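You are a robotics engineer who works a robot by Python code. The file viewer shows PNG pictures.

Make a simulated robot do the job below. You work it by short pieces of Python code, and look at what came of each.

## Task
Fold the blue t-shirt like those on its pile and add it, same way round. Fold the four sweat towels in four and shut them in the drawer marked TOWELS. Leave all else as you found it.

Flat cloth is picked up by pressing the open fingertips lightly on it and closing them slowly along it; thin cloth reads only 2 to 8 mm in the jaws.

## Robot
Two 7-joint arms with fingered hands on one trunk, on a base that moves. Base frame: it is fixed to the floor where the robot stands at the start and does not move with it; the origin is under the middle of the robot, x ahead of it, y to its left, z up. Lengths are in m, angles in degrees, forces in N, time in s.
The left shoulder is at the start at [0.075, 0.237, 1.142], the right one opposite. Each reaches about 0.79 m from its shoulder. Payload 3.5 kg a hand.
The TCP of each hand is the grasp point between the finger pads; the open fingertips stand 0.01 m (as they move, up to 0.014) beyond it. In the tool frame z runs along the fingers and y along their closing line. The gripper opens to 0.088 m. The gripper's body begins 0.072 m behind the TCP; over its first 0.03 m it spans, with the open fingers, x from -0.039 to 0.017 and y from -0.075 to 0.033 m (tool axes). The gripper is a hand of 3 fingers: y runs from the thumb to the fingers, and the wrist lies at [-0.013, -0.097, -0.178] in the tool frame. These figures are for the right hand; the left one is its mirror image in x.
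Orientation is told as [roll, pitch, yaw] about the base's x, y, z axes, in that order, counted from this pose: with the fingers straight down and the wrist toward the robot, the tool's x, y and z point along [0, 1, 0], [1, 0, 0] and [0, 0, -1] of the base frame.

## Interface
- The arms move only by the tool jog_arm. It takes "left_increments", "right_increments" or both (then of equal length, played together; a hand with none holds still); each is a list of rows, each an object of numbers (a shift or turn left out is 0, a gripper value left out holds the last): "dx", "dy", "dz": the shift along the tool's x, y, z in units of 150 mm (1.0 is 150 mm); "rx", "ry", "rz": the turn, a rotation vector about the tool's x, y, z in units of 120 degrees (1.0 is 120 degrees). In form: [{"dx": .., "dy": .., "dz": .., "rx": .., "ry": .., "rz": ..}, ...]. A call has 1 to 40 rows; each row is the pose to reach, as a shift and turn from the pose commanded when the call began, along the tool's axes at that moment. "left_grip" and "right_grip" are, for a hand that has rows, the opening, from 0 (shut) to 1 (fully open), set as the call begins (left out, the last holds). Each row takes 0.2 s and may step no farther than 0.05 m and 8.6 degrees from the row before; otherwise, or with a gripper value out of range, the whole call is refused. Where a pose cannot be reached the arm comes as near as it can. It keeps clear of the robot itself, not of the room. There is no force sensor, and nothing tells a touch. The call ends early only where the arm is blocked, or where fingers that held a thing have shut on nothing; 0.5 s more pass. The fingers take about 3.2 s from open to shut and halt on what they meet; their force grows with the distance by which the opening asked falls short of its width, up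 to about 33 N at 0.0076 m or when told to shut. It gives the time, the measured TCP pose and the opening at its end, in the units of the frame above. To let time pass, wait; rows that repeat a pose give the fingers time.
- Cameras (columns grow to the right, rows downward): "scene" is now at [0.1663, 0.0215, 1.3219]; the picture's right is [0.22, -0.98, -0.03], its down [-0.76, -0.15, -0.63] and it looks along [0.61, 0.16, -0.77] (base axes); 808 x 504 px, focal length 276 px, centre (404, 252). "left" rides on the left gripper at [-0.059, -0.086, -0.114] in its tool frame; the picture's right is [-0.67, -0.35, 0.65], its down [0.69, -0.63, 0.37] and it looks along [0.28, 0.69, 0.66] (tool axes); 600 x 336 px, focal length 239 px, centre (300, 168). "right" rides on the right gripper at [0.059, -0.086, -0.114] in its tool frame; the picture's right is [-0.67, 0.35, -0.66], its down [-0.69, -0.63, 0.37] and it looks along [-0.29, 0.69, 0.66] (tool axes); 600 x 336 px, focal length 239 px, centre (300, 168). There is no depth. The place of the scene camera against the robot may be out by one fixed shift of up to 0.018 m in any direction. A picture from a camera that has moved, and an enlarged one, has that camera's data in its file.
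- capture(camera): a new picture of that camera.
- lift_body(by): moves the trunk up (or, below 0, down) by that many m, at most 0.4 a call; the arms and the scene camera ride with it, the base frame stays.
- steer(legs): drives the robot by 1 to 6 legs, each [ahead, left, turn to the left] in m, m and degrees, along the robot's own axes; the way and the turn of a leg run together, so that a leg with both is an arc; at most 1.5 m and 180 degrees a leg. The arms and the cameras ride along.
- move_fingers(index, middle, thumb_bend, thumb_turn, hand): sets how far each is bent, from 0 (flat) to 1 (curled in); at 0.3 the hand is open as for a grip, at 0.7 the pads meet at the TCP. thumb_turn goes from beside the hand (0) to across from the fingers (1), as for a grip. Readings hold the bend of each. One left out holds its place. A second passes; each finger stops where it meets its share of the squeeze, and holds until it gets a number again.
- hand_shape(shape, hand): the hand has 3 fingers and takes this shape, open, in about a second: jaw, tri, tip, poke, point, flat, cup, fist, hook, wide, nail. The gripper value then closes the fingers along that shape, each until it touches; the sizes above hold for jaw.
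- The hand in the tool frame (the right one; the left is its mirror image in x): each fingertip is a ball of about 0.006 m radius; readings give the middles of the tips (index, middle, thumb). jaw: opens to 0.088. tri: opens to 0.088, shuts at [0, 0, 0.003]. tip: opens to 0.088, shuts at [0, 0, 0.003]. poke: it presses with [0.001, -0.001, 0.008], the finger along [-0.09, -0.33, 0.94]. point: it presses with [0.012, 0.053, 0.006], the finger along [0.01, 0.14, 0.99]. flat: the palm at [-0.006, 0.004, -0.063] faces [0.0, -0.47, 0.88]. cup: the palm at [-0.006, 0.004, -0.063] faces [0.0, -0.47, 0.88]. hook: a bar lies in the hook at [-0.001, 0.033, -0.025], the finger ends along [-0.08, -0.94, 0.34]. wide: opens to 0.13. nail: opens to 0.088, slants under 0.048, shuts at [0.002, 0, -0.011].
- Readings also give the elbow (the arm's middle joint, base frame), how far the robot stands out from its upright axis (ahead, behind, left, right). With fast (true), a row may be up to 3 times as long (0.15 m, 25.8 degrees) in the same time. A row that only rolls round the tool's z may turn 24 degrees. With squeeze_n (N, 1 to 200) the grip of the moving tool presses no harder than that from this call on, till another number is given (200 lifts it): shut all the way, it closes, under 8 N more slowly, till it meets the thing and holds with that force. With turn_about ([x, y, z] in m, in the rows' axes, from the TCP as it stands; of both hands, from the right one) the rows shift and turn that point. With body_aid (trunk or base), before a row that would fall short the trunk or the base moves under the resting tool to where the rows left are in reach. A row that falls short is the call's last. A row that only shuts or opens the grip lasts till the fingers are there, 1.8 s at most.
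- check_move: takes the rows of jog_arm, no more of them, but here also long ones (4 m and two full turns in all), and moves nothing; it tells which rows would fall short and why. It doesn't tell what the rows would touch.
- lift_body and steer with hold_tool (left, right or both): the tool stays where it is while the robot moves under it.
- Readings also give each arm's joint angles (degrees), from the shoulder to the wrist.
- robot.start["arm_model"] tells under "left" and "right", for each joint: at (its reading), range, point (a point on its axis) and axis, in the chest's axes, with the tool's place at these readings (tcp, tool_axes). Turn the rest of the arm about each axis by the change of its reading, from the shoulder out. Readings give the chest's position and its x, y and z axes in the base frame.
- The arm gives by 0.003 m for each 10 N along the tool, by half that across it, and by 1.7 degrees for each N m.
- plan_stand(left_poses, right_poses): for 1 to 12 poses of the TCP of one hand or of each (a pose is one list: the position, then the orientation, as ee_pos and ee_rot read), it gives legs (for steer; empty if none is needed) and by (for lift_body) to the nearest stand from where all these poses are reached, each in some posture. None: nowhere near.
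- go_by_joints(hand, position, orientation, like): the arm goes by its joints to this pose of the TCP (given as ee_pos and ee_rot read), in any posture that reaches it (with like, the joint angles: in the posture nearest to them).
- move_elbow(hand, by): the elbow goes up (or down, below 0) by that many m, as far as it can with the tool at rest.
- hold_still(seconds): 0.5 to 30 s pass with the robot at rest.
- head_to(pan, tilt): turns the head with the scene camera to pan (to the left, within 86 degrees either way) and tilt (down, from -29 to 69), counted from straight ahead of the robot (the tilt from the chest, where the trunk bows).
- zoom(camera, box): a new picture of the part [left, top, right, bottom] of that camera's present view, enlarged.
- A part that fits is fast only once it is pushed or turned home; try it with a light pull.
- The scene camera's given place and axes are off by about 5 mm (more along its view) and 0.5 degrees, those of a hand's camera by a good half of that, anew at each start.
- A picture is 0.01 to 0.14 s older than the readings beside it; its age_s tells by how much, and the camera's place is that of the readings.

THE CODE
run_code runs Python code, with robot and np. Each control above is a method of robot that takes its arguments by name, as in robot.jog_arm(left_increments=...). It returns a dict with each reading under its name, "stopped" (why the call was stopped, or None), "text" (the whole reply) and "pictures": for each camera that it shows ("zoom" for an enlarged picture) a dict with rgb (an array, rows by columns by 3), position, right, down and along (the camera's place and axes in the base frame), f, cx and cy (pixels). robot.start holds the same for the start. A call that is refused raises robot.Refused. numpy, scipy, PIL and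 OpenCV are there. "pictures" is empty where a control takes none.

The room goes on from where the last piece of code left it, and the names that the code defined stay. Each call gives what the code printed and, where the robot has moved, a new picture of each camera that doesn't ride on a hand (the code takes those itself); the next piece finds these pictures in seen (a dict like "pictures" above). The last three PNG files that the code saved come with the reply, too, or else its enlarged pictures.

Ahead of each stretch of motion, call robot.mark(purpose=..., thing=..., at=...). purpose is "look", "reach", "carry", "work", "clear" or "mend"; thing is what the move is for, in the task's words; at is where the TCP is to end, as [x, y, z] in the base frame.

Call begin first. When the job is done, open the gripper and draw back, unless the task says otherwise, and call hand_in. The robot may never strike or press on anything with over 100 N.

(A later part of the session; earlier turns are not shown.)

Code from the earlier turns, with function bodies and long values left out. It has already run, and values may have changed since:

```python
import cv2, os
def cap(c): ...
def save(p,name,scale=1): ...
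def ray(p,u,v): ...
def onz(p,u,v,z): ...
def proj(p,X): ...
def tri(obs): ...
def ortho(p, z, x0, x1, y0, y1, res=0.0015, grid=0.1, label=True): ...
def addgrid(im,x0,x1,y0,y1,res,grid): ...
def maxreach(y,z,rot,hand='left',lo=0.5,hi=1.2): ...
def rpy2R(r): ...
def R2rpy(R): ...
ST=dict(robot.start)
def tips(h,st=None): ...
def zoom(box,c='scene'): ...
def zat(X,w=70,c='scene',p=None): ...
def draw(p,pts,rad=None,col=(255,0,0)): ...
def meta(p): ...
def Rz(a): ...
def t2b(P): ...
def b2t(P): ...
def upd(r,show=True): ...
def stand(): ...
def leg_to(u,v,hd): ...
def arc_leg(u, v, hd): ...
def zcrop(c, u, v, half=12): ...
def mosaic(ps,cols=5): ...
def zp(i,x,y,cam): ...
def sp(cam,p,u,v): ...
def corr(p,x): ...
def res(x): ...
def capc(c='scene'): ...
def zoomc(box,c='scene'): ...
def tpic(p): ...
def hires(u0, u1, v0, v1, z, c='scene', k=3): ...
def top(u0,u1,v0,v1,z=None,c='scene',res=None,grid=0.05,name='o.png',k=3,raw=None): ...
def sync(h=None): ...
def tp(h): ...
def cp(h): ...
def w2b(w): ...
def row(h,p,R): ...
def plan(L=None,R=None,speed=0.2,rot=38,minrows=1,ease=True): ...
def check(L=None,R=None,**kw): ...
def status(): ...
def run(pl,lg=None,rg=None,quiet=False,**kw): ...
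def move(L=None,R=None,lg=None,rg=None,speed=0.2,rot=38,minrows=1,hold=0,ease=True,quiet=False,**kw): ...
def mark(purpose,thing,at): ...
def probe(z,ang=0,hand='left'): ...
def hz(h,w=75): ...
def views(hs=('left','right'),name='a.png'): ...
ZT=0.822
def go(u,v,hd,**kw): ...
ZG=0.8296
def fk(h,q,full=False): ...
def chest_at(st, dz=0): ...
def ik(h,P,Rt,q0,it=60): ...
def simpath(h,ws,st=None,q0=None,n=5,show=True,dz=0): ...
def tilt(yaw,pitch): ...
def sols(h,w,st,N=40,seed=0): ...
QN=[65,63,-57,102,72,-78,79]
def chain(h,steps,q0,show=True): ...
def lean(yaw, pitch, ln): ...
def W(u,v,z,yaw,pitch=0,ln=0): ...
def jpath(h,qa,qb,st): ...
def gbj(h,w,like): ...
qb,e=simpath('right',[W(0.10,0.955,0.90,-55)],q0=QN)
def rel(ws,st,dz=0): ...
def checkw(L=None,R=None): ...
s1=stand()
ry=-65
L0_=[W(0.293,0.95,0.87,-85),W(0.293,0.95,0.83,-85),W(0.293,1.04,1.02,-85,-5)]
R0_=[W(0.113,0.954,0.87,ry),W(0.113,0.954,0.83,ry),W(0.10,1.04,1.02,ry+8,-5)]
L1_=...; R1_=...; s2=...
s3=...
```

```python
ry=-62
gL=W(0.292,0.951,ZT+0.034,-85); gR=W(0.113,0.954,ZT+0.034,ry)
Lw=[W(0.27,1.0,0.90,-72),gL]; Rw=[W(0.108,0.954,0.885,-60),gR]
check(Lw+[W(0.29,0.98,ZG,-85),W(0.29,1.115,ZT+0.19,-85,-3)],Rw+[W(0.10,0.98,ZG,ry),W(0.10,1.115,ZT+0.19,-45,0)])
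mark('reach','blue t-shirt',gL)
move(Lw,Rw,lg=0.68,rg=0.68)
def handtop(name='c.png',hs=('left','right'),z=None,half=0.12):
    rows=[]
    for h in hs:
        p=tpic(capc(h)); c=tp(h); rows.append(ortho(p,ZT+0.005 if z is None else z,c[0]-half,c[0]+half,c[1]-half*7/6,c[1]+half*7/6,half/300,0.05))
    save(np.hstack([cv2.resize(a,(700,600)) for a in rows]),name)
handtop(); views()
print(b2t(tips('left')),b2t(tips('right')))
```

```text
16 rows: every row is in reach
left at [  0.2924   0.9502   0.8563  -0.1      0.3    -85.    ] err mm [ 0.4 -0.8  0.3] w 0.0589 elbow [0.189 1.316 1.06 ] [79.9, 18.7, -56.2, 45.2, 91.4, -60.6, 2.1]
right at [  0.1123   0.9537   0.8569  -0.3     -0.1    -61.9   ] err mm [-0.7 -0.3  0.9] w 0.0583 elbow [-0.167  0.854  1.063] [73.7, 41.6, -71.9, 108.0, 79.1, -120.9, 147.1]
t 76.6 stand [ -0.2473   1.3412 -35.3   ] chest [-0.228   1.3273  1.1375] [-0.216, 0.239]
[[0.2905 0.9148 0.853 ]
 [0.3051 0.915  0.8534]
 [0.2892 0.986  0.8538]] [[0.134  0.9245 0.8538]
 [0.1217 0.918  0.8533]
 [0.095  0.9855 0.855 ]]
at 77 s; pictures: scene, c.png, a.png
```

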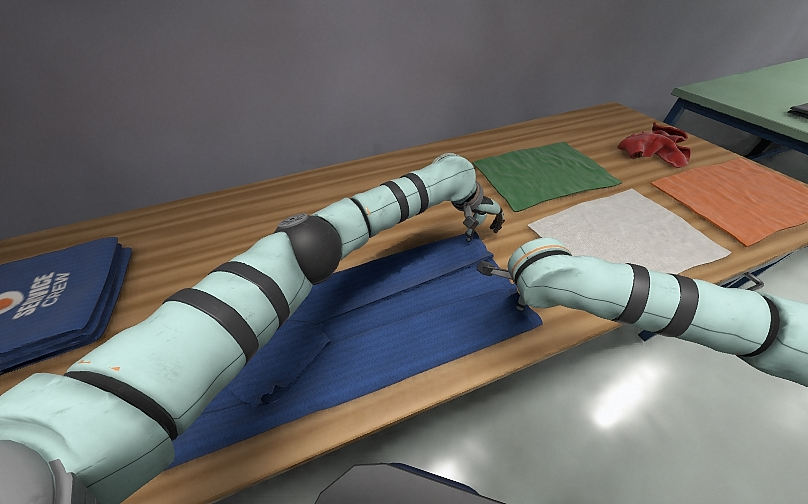

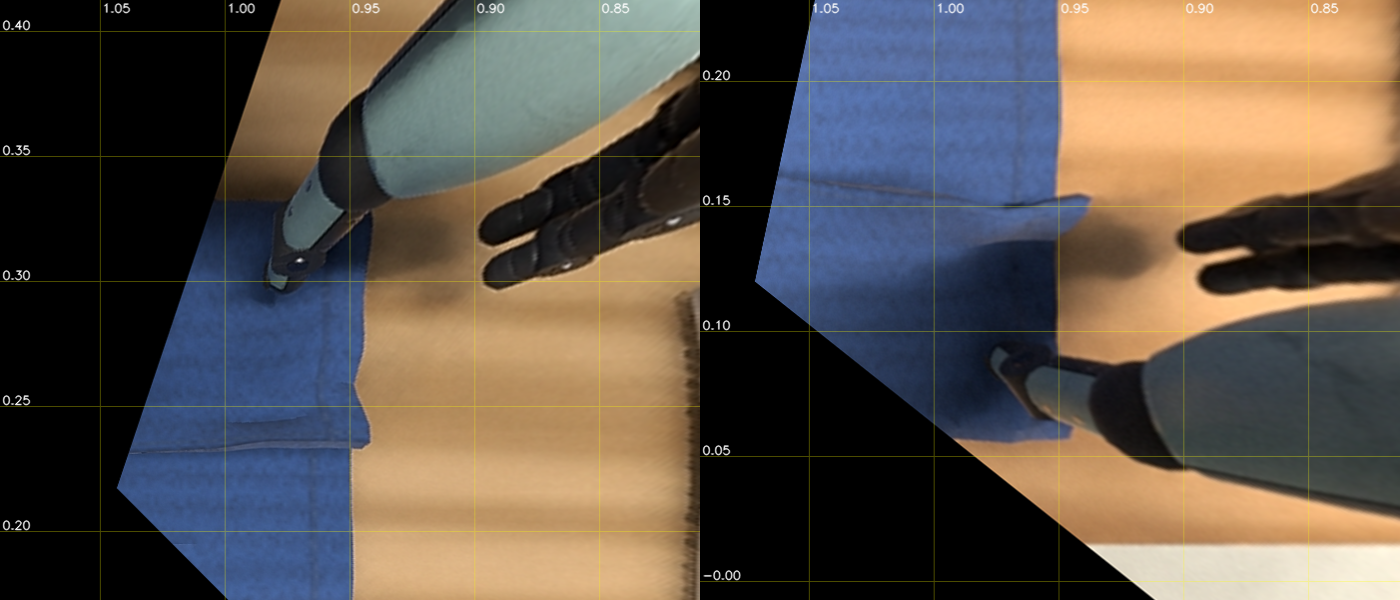

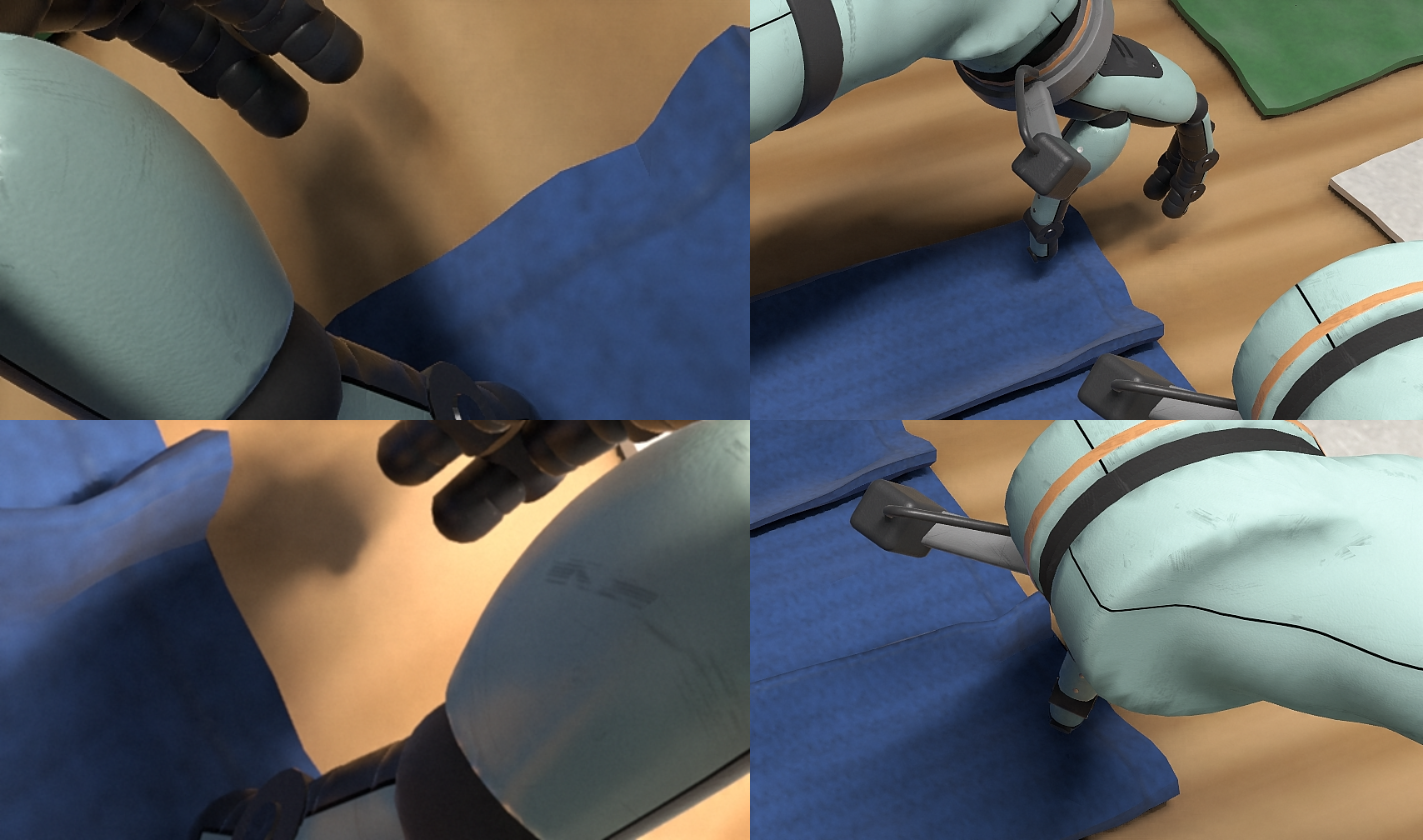

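```python
def ydir(w): 
    y=rpy2R(w[3:6])[:,1].copy(); y[2]=0; return y/np.linalg.norm(y)
def shifted(w,d):
    w=list(w); y=ydir(w); w[0]+=y[0]*d; w[1]+=y[1]*d; return w
def close_on(L=None,R=None,dl=0,dr=0,sq=15,rows=11):
    kw={}
    if L is not None: kw.update(L=[shifted(L,dl)],lg=0)
    if R is not None: kw.update(R=[shifted(R,dr)],rg=0)
    move(minrows=rows,ease=False,squeeze_n=sq,**kw)
gL=W(0.292,0.955,ZG,-85); gR=W(0.114,0.959,ZG-0.0003,ry)
move([gL],[gR],speed=0.06)
mark('work','blue t-shirt',gL)
close_on(gL,gR,-0.026,-0.026)
print(ST['left_fingertips'],ST['right_fingertips'])
views()
Lw=[W(0.29,0.99,ZT+0.03,-85),W(0.29,1.015,ZT+0.075,-85)]; Rw=[W(0.102,0.99,ZT+0.03,-60),W(0.102,1.015,ZT+0.075,-56)]
move(Lw,Rw,speed=0.12)
views(name='b.png')
```

```text
left at [  0.2915   0.9533   0.8315   0.       0.4    -85.    ] err mm [-0.5 -1.7  1.9] w 0.0589 elbow [0.183 1.314 1.048] [78.0, 17.1, -56.1, 42.7, 90.2, -58.1, -1.0]
right at [  0.1133   0.9588   0.8319  -0.3      0.2    -61.9   ] err mm [-0.7 -0.2  2.6] w 0.0577 elbow [-0.166  0.86   1.047] [71.4, 39.6, -73.1, 105.7, 74.8, -118.2, 146.1]
t 77.9 stand [ -0.2473   1.3412 -35.3   ] chest [-0.229   1.3278  1.1377] [-0.216, 0.239]
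left at [  0.2884   0.9795   0.8326   0.       0.3    -85.    ] err mm [-1.3 -1.4  3. ] w 0.0 elbow [0.202 1.35  1.04 ] [74.4, 24.0, -57.2, 55.5, 87.8, -59.2, 5.9]
right at [  0.1014   0.982    0.8328  -0.2      0.1    -61.9   ] err mm [-0.4  0.   3.5] w 0.0 elbow [-0.161  0.864  1.045] [71.5, 38.3, -74.4, 109.4, 77.6, -123.5, 152.9]
t 80.7 stand [ -0.2473   1.3412 -35.3   ] chest [-0.2294  1.3283  1.1376] [-0.216, 0.239]
[[-0.0044, 0.0023, 0.0025], [0.0104, 0.0029, 0.004], [0.0004, -0.0115, 0.0034]] [[0.0052, 0.0012, 0.0028], [-0.0089, 0.0035, 0.004], [-0.0017, -0.0122, 0.0033]]
left at [  0.2891   1.0146   0.8975  -0.1      0.3    -84.9   ] err mm [-0.9 -0.4  0.5] w 0.0 elbow [0.233 1.396 1.071] [76.5, 35.7, -57.8, 72.8, 92.0, -66.1, 16.9]
right at [  0.1016   1.0149   0.8978  -0.1      0.3    -56.1   ] err mm [-0.4 -0.1  0.8] w 0.0 elbow [-0.142  0.863  1.087] [80.0, 38.9, -72.7, 116.5, 90.9, -130.5, 157.1]
t 83.4 stand [ -0.2473   1.3412 -35.3   ] chest [-0.2278  1.3278  1.1378] [-0.216, 0.239]
at 83 s; pictures: scene, a.png, b.png
```

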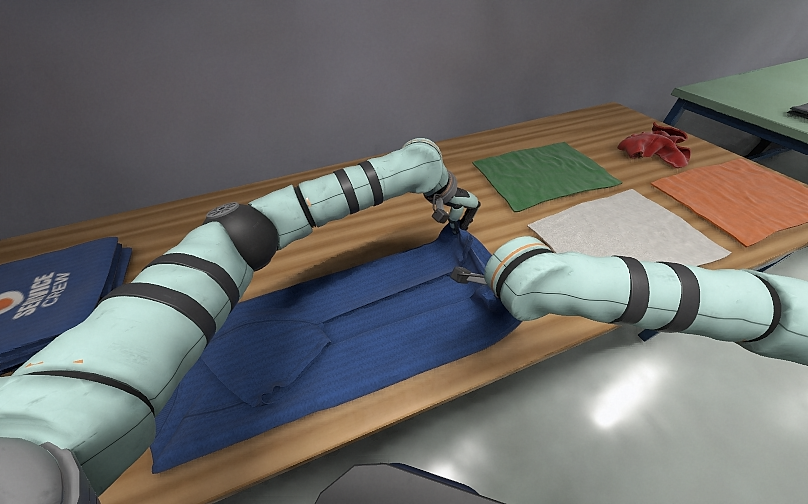

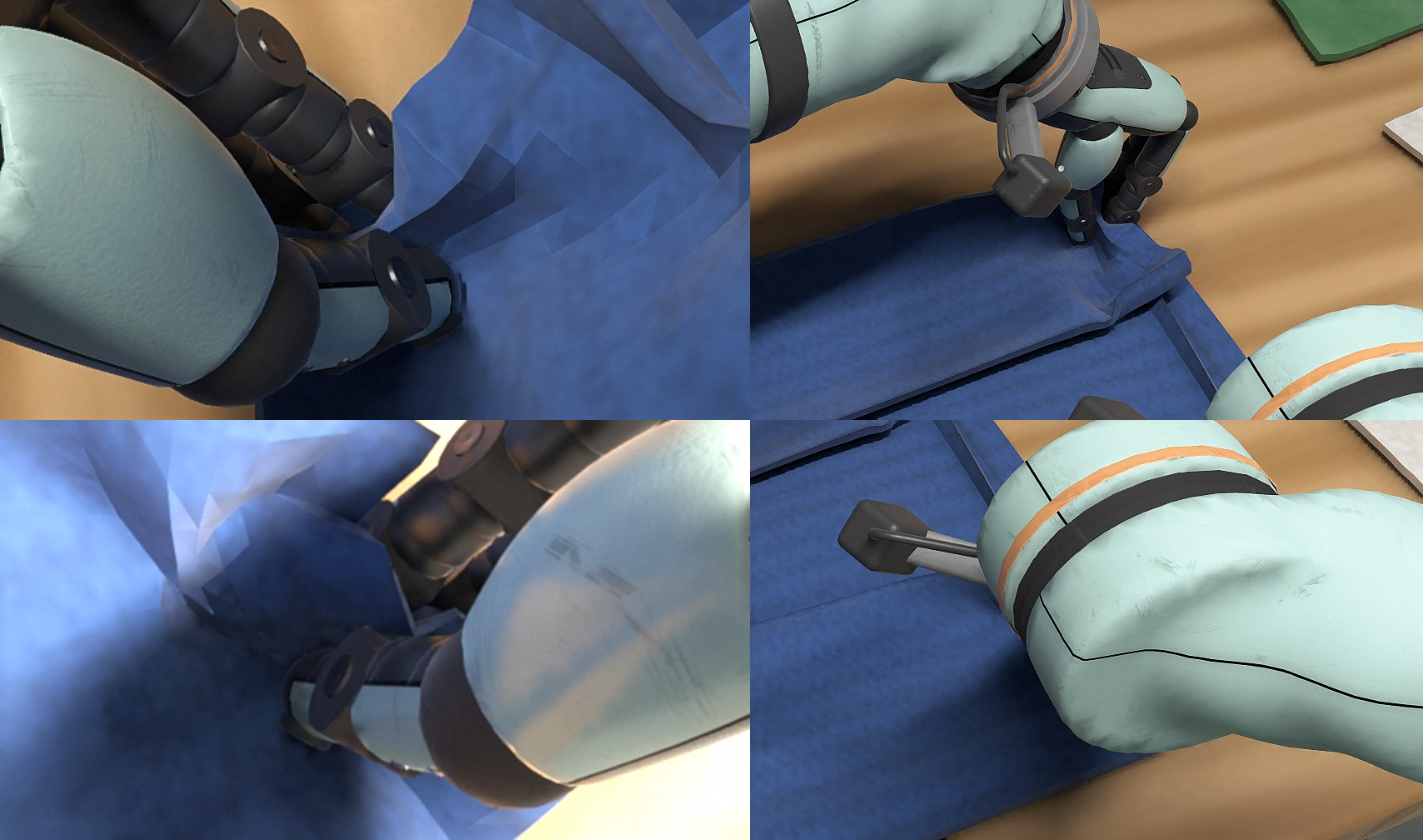

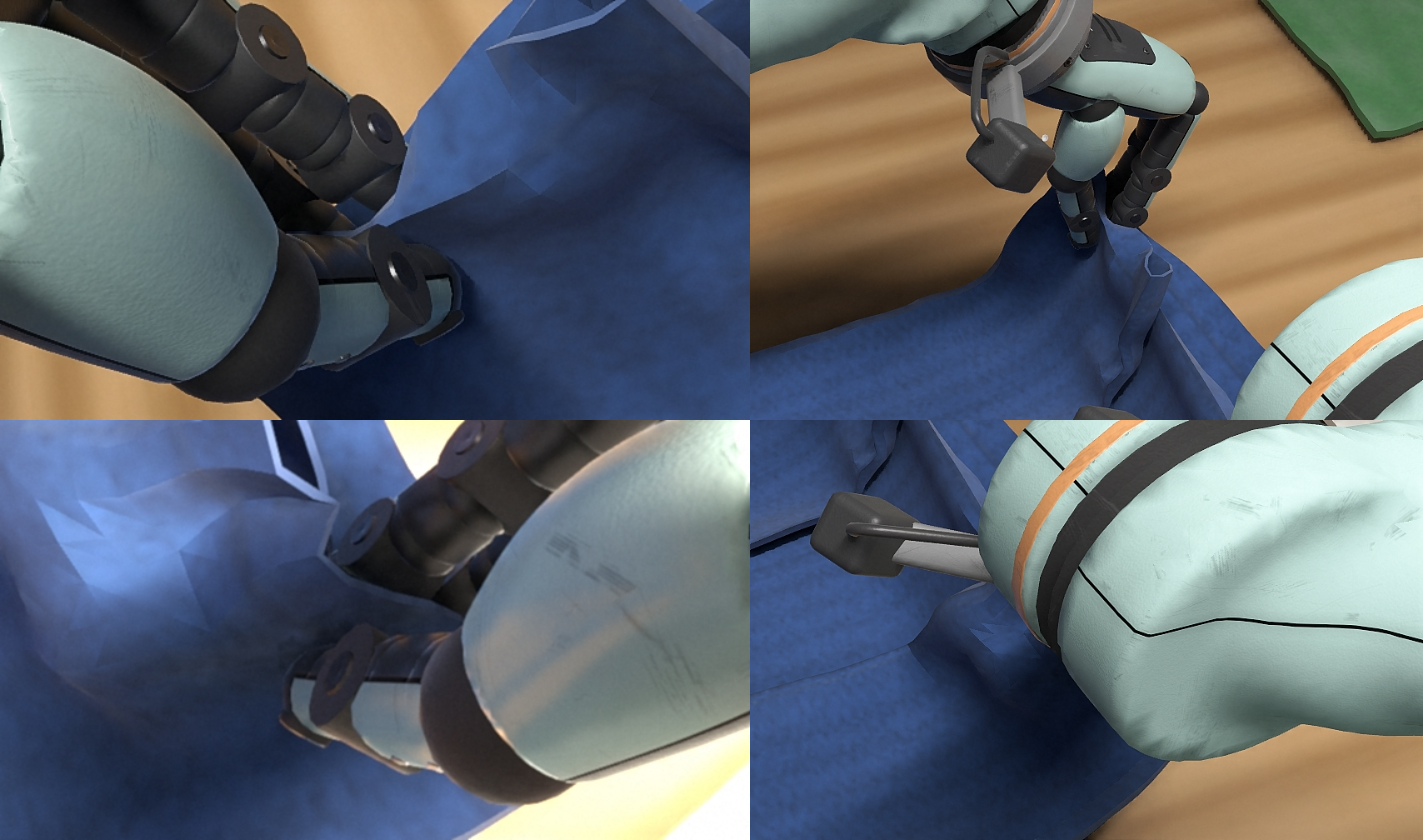

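```python
Lw=[W(0.291,1.06,ZT+0.14,-85),W(0.292,1.115,ZT+0.19,-85,-3)]; Rw=[W(0.101,1.06,ZT+0.14,-50),W(0.10,1.115,ZT+0.19,-45)]
if check(Lw,Rw,speed=0.14):
    move(Lw,Rw,speed=0.14)
    Q=top(-0.05,0.55,0.8,1.7,name='b.png',res=0.001,raw='a.png')
    save(np.vstack([cap('left')['rgb'],cap('right')['rgb']]),'c.png',1.5)
```

```text
7 rows: every row is in reach
left at [  0.2912   1.1147   1.0121   0.1     -3.2    -85.2   ] err mm [-0.8 -0.3  0.1] w 0.0 elbow [0.255 1.503 1.128] [76.4, 58.5, -50.5, 97.6, 104.4, -73.3, 24.1]
right at [  0.0999   1.1161   1.0122   0.       0.1    -45.    ] err mm [-0.1  1.1  0.2] w 0.0 elbow [-0.089  0.912  1.21 ] [105.3, 32.9, -74.4, 119.9, 112.9, -129.2, 162.6]
t 85.3 stand [ -0.2473   1.3412 -35.3   ] chest [-0.2282  1.329   1.1397] [-0.216, 0.239]
at 86 s; pictures: scene, b.png, a.png, c.png
```

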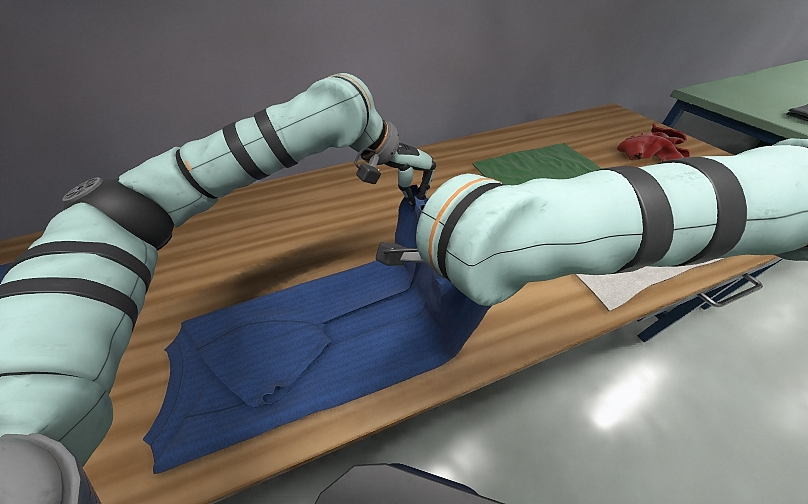

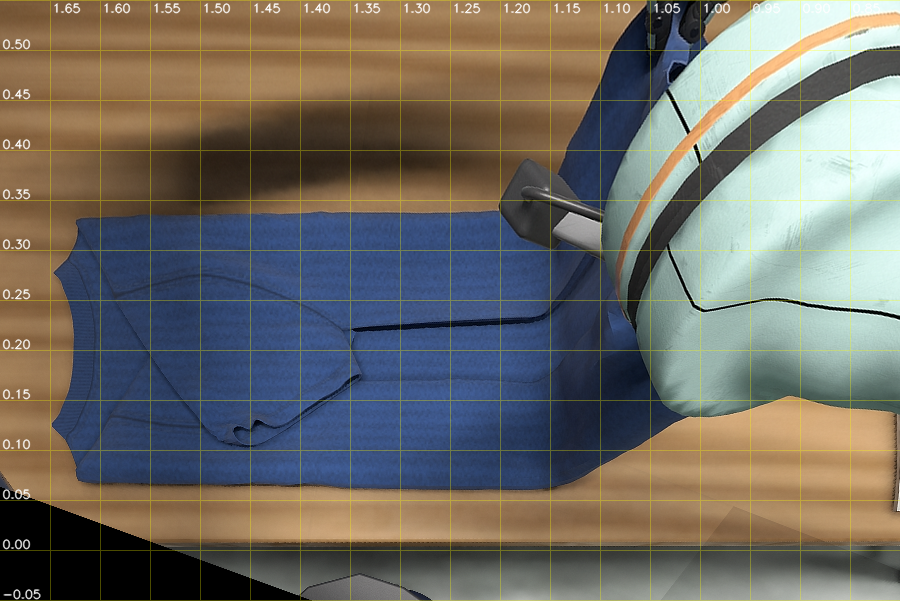

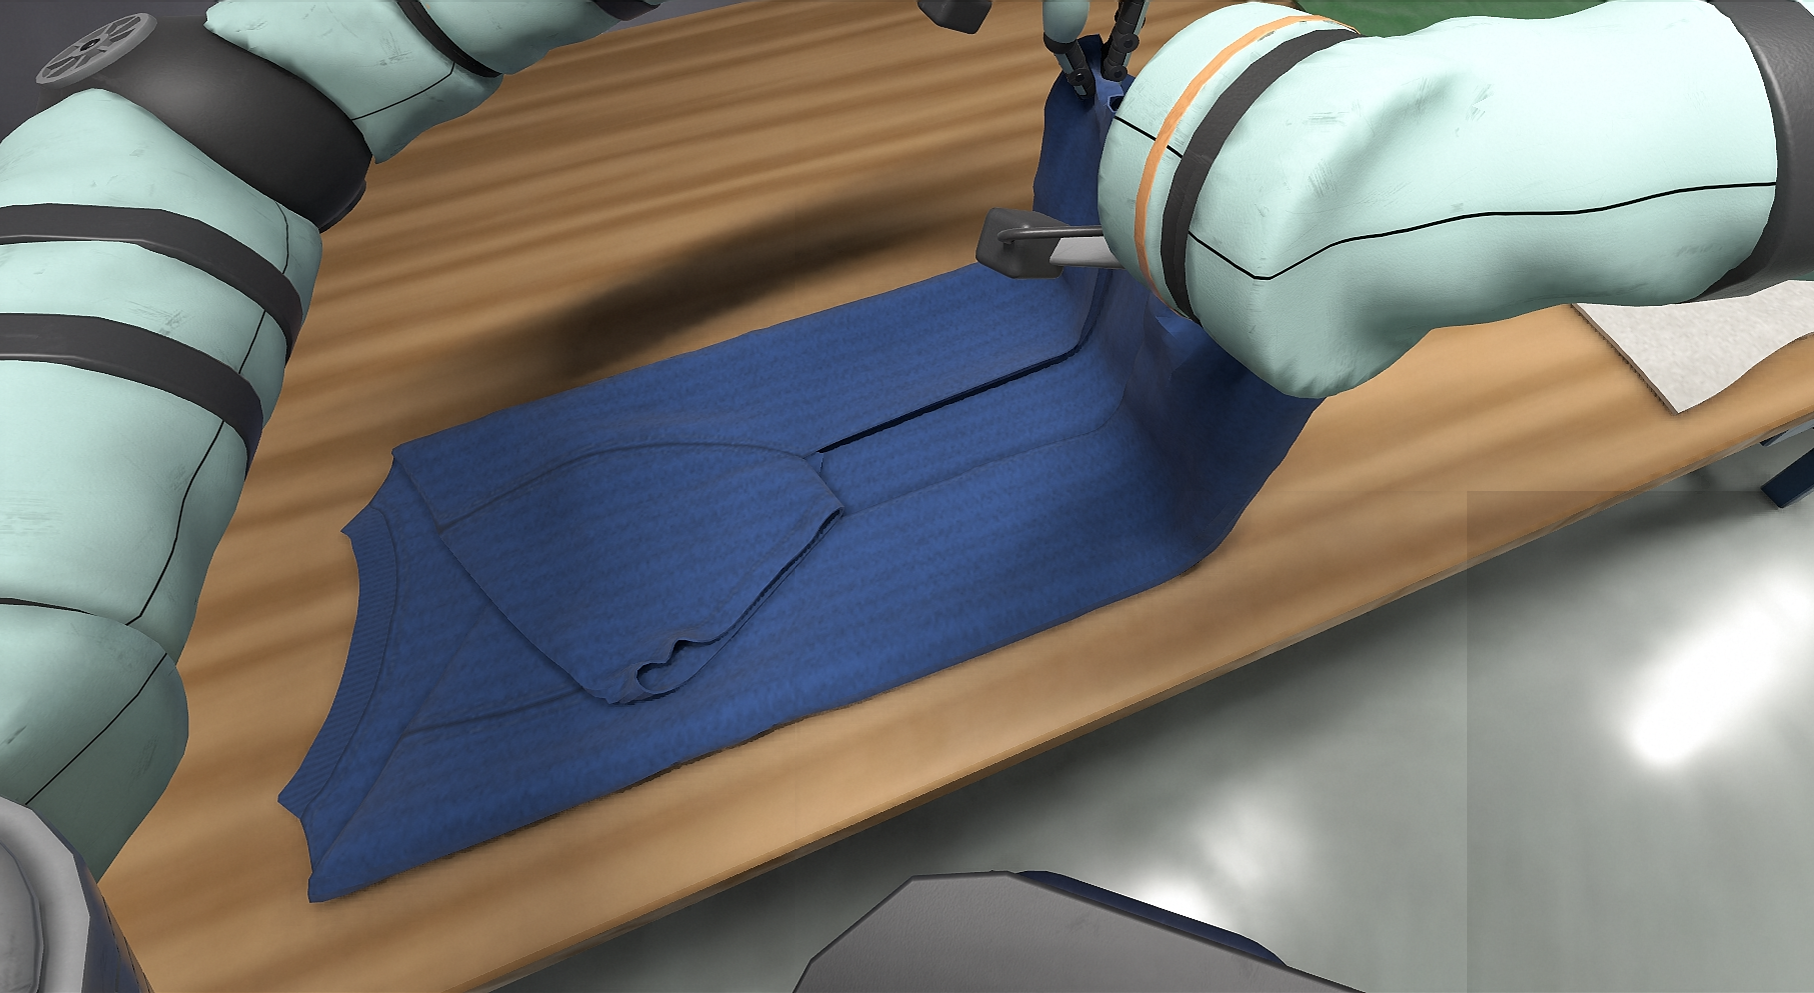

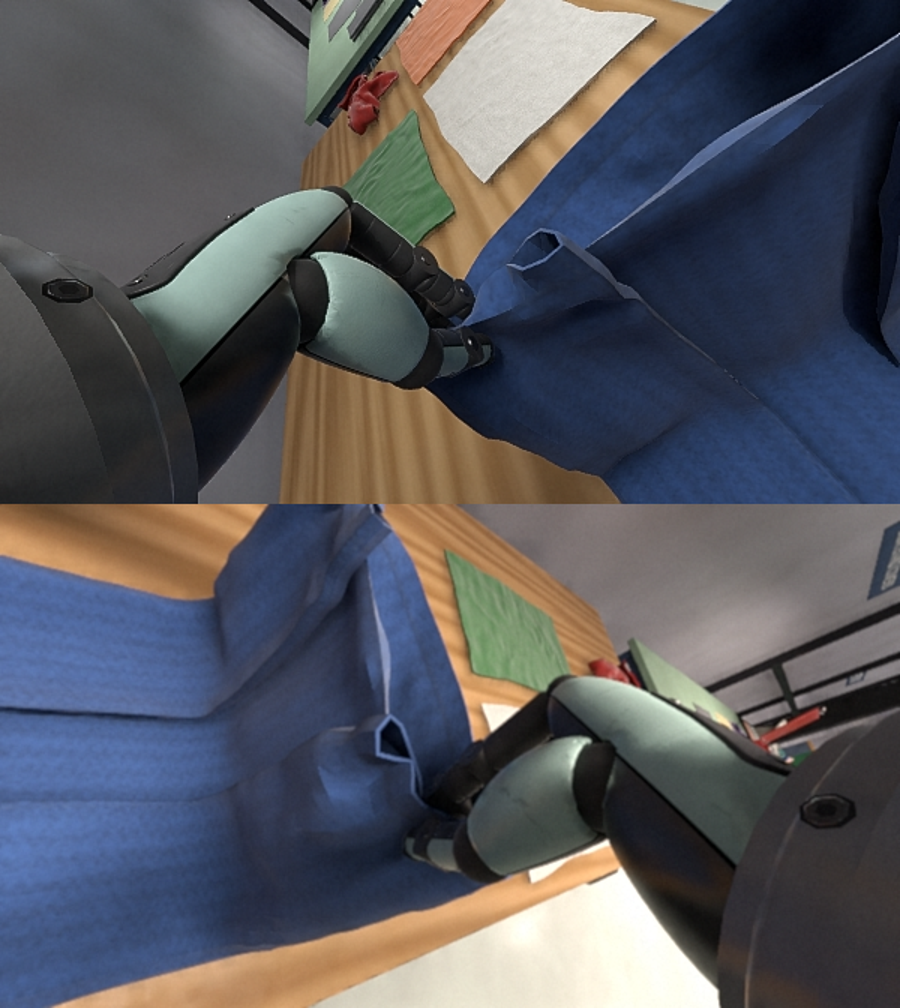

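```python
s=stand()
mark('work','blue t-shirt',[0.291,1.465,1.012])
r=go(s[0],s[1]+0.35,s[2])
Q=top(-0.05,0.55,1.0,1.8,name='b.png',res=0.001)
r=go(-0.247,1.97,-40,hold_tool='both')
Q=top(-0.05,0.55,1.0,1.8,name='c.png',res=0.001,raw='a.png')
```

```text
left at [  0.291    1.4679   1.0127   0.1     -3.2    -85.    ] err mm [0. 0. 0.] w 0.0 elbow [0.254 1.854 1.128] [76.5, 58.6, -50.5, 97.6, 104.6, -73.4, 24.2]
right at [  0.1      1.4684   1.0125  -0.3     -0.1    -44.8   ] err mm [0. 0. 0.] w 0.0 elbow [-0.088  1.262  1.211] [105.5, 32.8, -74.5, 119.8, 113.1, -129.4, 162.6]
t 88.6 stand [ -0.2444   1.6932 -34.9   ] chest [-0.229   1.6805  1.1394] [-0.217, 0.238]
left at [  0.2924   1.4643   1.0123   0.2     -3.     -84.9   ] err mm [0. 0. 0.] w 0.0 elbow [0.196 1.842 1.143] [93.4, 23.9, -53.4, 44.7, 100.0, -71.9, 9.8]
right at [  0.1014   1.4657   1.0119  -0.2     -0.1    -45.1   ] err mm [0. 0. 0.] w 0.0 elbow [-0.221  1.386  1.132] [82.1, 50.7, -54.9, 110.2, 92.1, -116.8, 115.1]
t 94.2 stand [ -0.2482   1.8979 -39.    ] chest [-0.2322  1.8836  1.1388] [-0.216, 0.238]
at 94 s; pictures: scene, b.png, c.png, a.png
```

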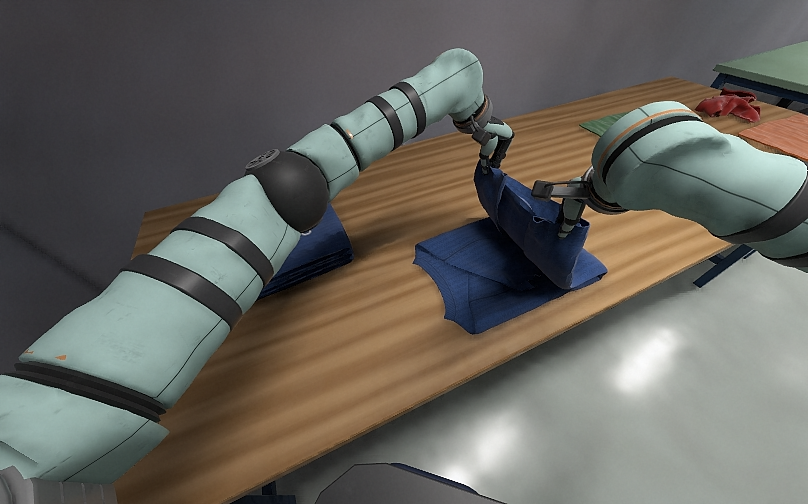

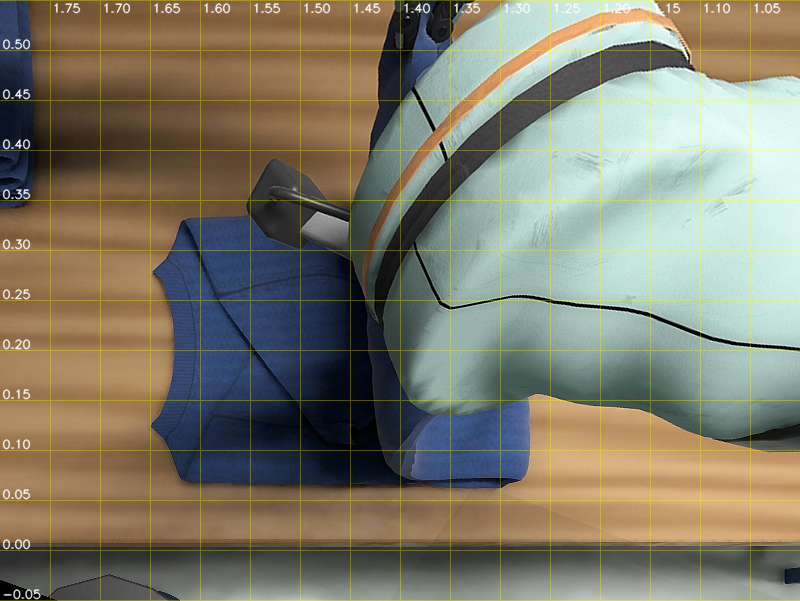

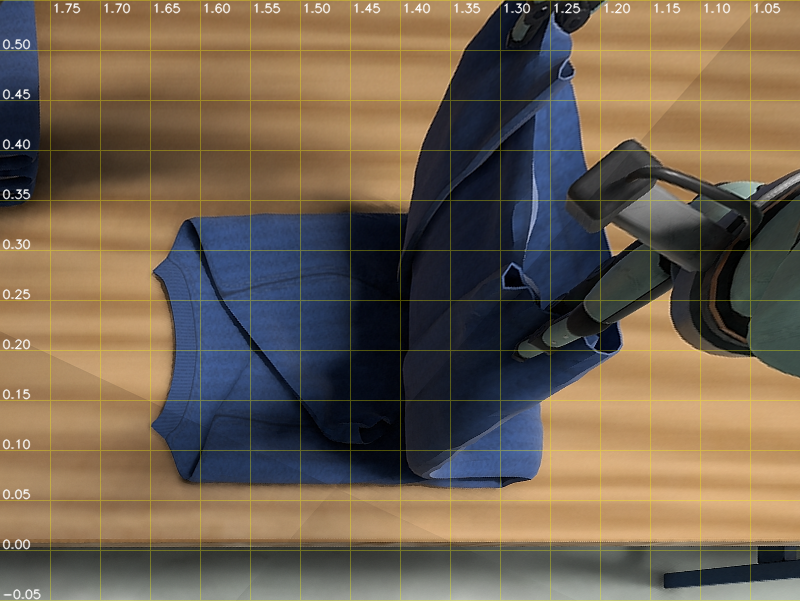

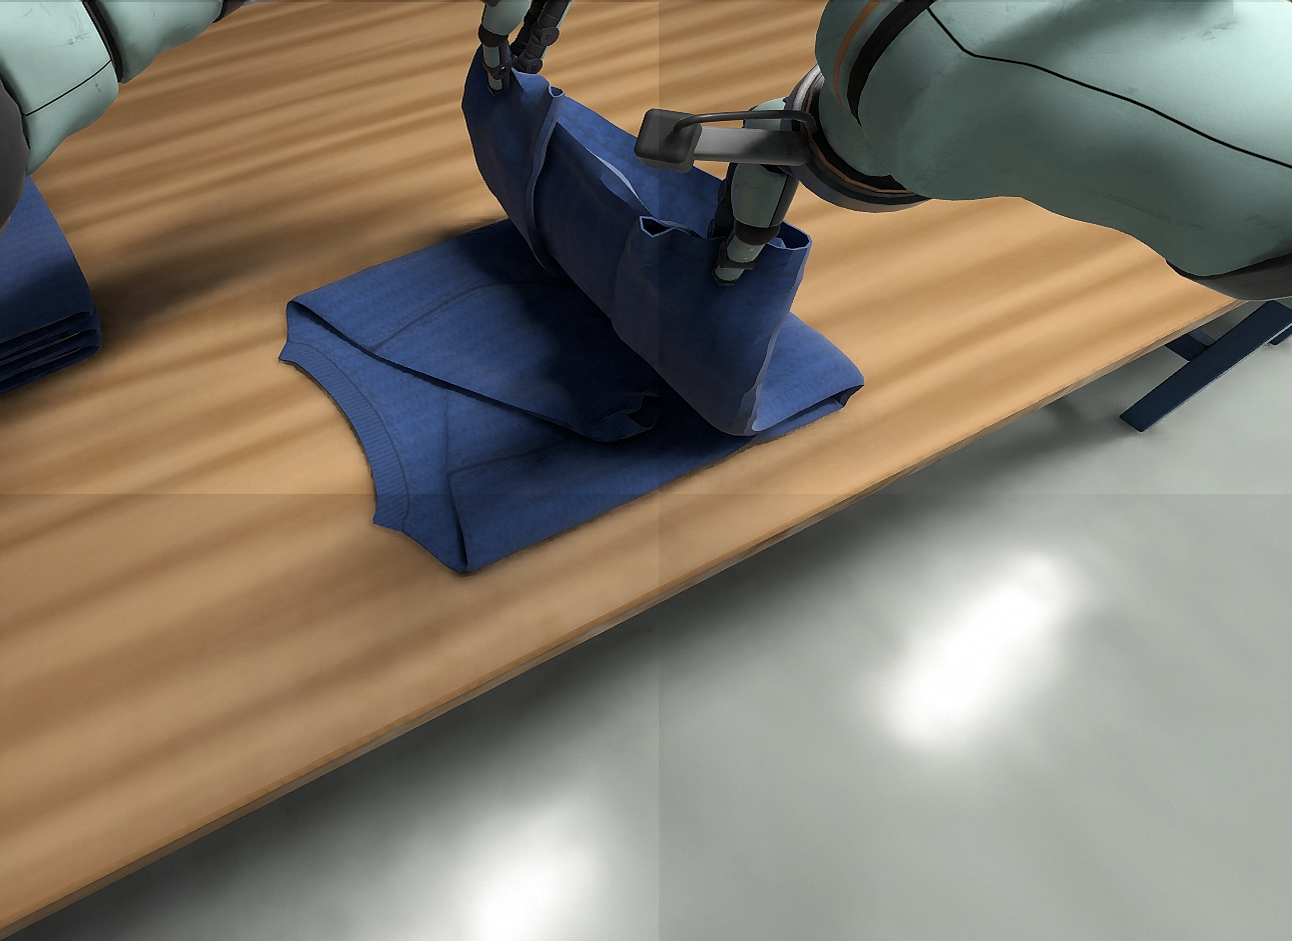

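```python
Lw=[W(0.292,1.53,ZT+0.13,-85,-12),W(0.292,1.572,ZT+0.075,-85,-22),W(0.292,1.594,ZT+0.048,-85,-28)]
for yw,pt in((-50,-22),(-45,-15),(-42,-10)):
    Rw=[W(0.102,1.53,ZT+0.13,(-45+yw)/2,pt*0.4),W(0.103,1.572,ZT+0.075,yw,pt*0.8),W(0.104,1.594,ZT+0.048,yw,pt)]
    check(Lw,Rw,speed=0.1)
    checkw(Lw+[W(0.30,1.63,0.9,-100),W(0.30,1.61,0.83,-120),W(0.30,1.60,1.0,-120),W(0.28,1.66,1.2,-110)],Rw+[W(0.10,1.63,0.9,-48),W(0.09,1.61,0.83,-52),W(0.09,1.60,1.0,-42),W(0.085,1.59,1.2,-20)])
```

```text
11 rows: every row is in reach
every row is in reach
11 rows: every row is in reach
every row is in reach
11 rows: every row is in reach
every row is in reach
at 94 s; pictures: scene
```

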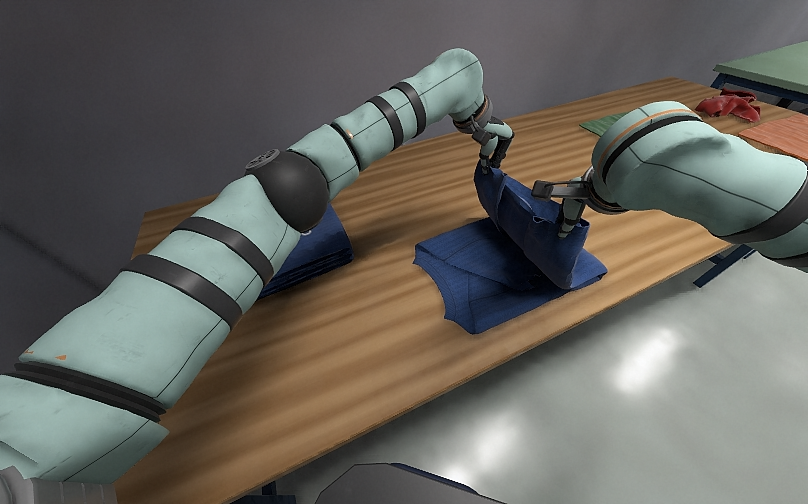

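```python
yw,pt=-52,-22
Lw=[W(0.292,1.525,ZT+0.13,-85,-12),W(0.292,1.566,ZT+0.075,-85,-22),W(0.292,1.585,ZT+0.048,-85,-27)]
Rw=[W(0.102,1.525,ZT+0.13,-48,-9),W(0.103,1.566,ZT+0.075,yw,-18),W(0.104,1.585,ZT+0.048,yw,pt)]
if check(Lw,Rw,speed=0.1):
    mark('work','blue t-shirt',Lw[-1])
    move(Lw,Rw,speed=0.1)
    Q=top(-0.05,0.5,1.15,1.8,z=ZT+0.012,name='c.png',res=0.0007,raw='a.png',k=4)
    views(name='b.png')
```

```text
11 rows: every row is in reach
left at [  0.2917   1.5864   0.8698   0.     -27.2    -84.8   ] err mm [-0.3  1.4 -0.2] w 0.0 elbow [0.225 2.036 0.998] [52.1, 46.3, -46.8, 89.2, 73.7, -30.3, 3.2]
right at [  0.1042   1.5855   0.8695   0.1    -22.     -52.2   ] err mm [ 0.2  0.5 -0.5] w 0.0 elbow [-0.155  1.459  1.018] [71.0, 26.4, -79.9, 115.1, 64.8, -144.7, 162.4]
t 96.8 stand [ -0.2482   1.8979 -39.    ] chest [-0.2322  1.885   1.1389] [-0.216, 0.238]
at 103 s; pictures: scene, c.png, a.png, b.png
```

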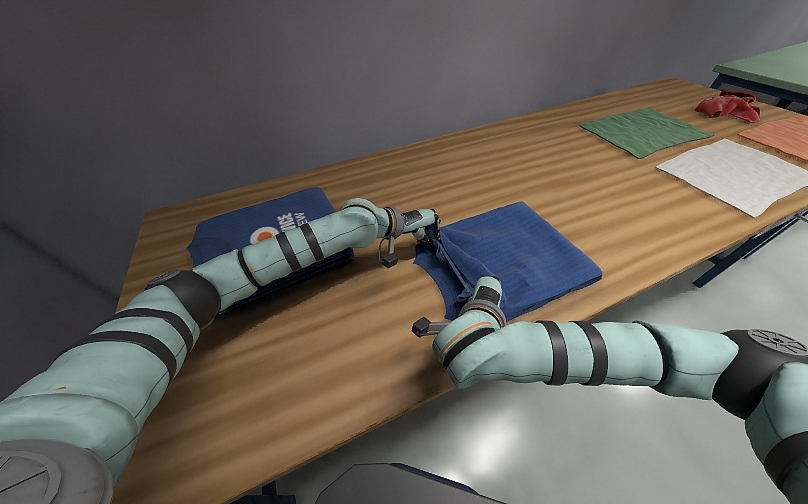

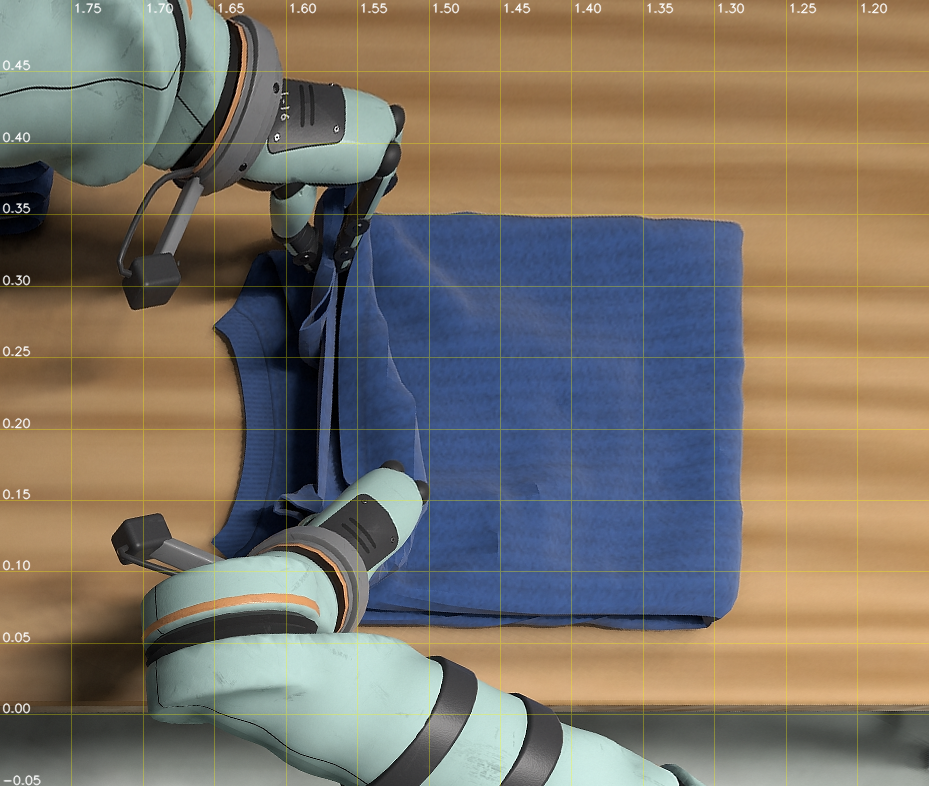

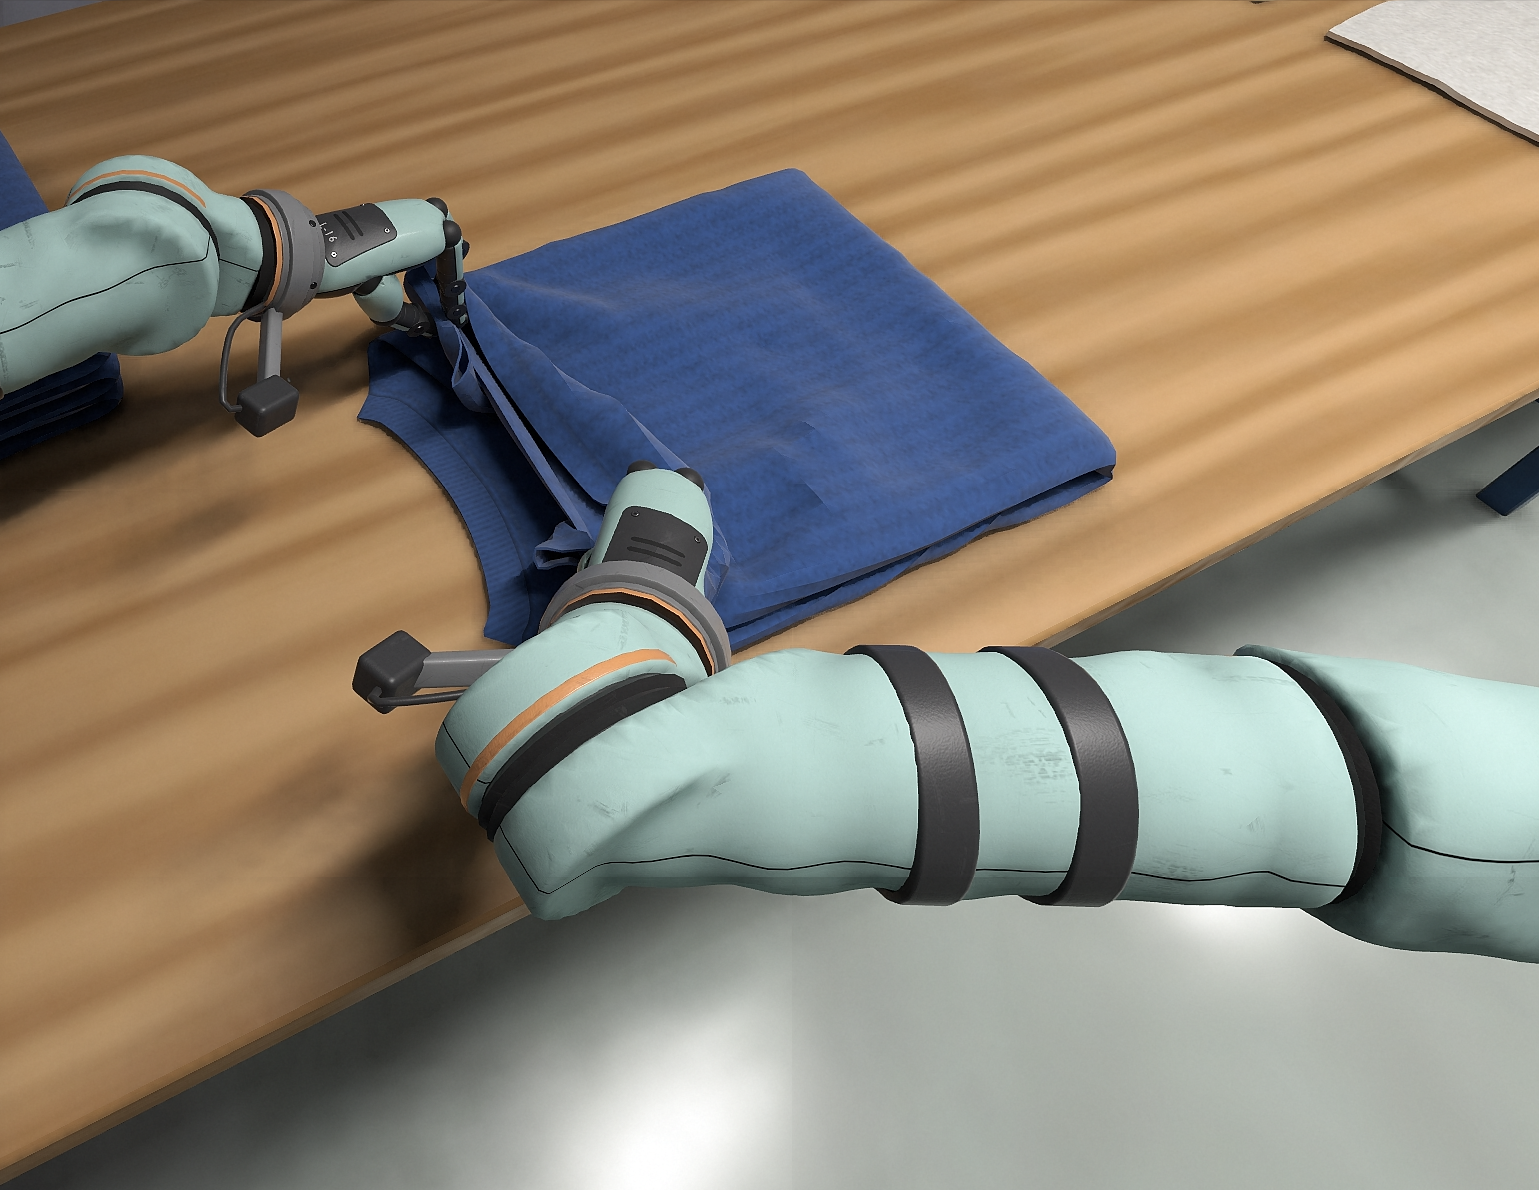

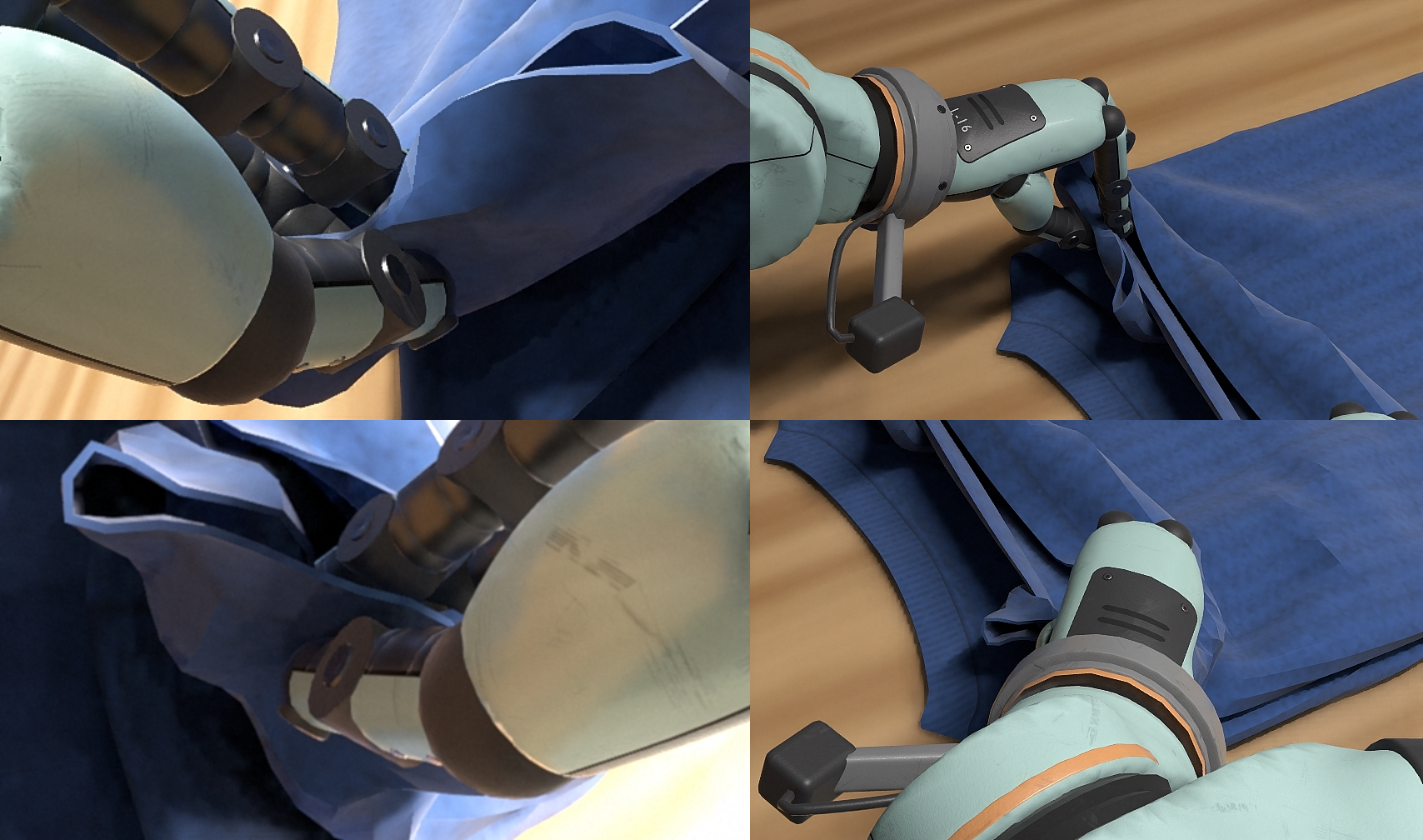

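```python
Lw=[W(0.289,1.606,ZT+0.043,-85,-27)]; Rw=[W(0.100,1.607,ZT+0.043,-50,-20)]
Lw2=[W(0.289,1.622,ZT+0.052,-85,-24),W(0.292,1.655,ZT+0.085,-100,-8)]; Rw2=[W(0.097,1.622,ZT+0.052,-48,-16),W(0.09,1.65,ZT+0.085,-42,-3)]
if check(Lw+Lw2,Rw+Rw2,speed=0.05):
    move(Lw,Rw,speed=0.06,quiet=True)
    mark('clear','blue t-shirt',Lw2[-1])
    move(Lw2,Rw2,lg=0.75,rg=0.75,speed=0.05)
    Q=top(-0.05,0.5,1.15,1.8,z=ZT+0.012,name='c.png',res=0.0007,raw='a.png',k=4)
    handtop('b.png',z=ZT+0.01)
```

```text
11 rows: every row is in reach
left at [  0.2926   1.657    0.9071   0.      -8.3    -99.9   ] err mm [0.6 2.  0.1] w 0.0685 elbow [0.252 2.054 1.071] [62.9, 57.9, -51.3, 91.3, 108.8, -57.3, -9.5]
right at [  0.0911   1.6506   0.9064   0.1     -3.     -42.    ] err mm [ 1.1  0.6 -0.6] w 0.0648 elbow [-0.145  1.478  1.003] [67.9, 21.1, -62.5, 119.3, 86.6, -150.5, 152.2]
t 106.6 stand [ -0.2482   1.8979 -39.    ] chest [-0.2318  1.8853  1.139 ] [-0.216, 0.238]
at 107 s; pictures: scene, c.png, a.png, b.png
```

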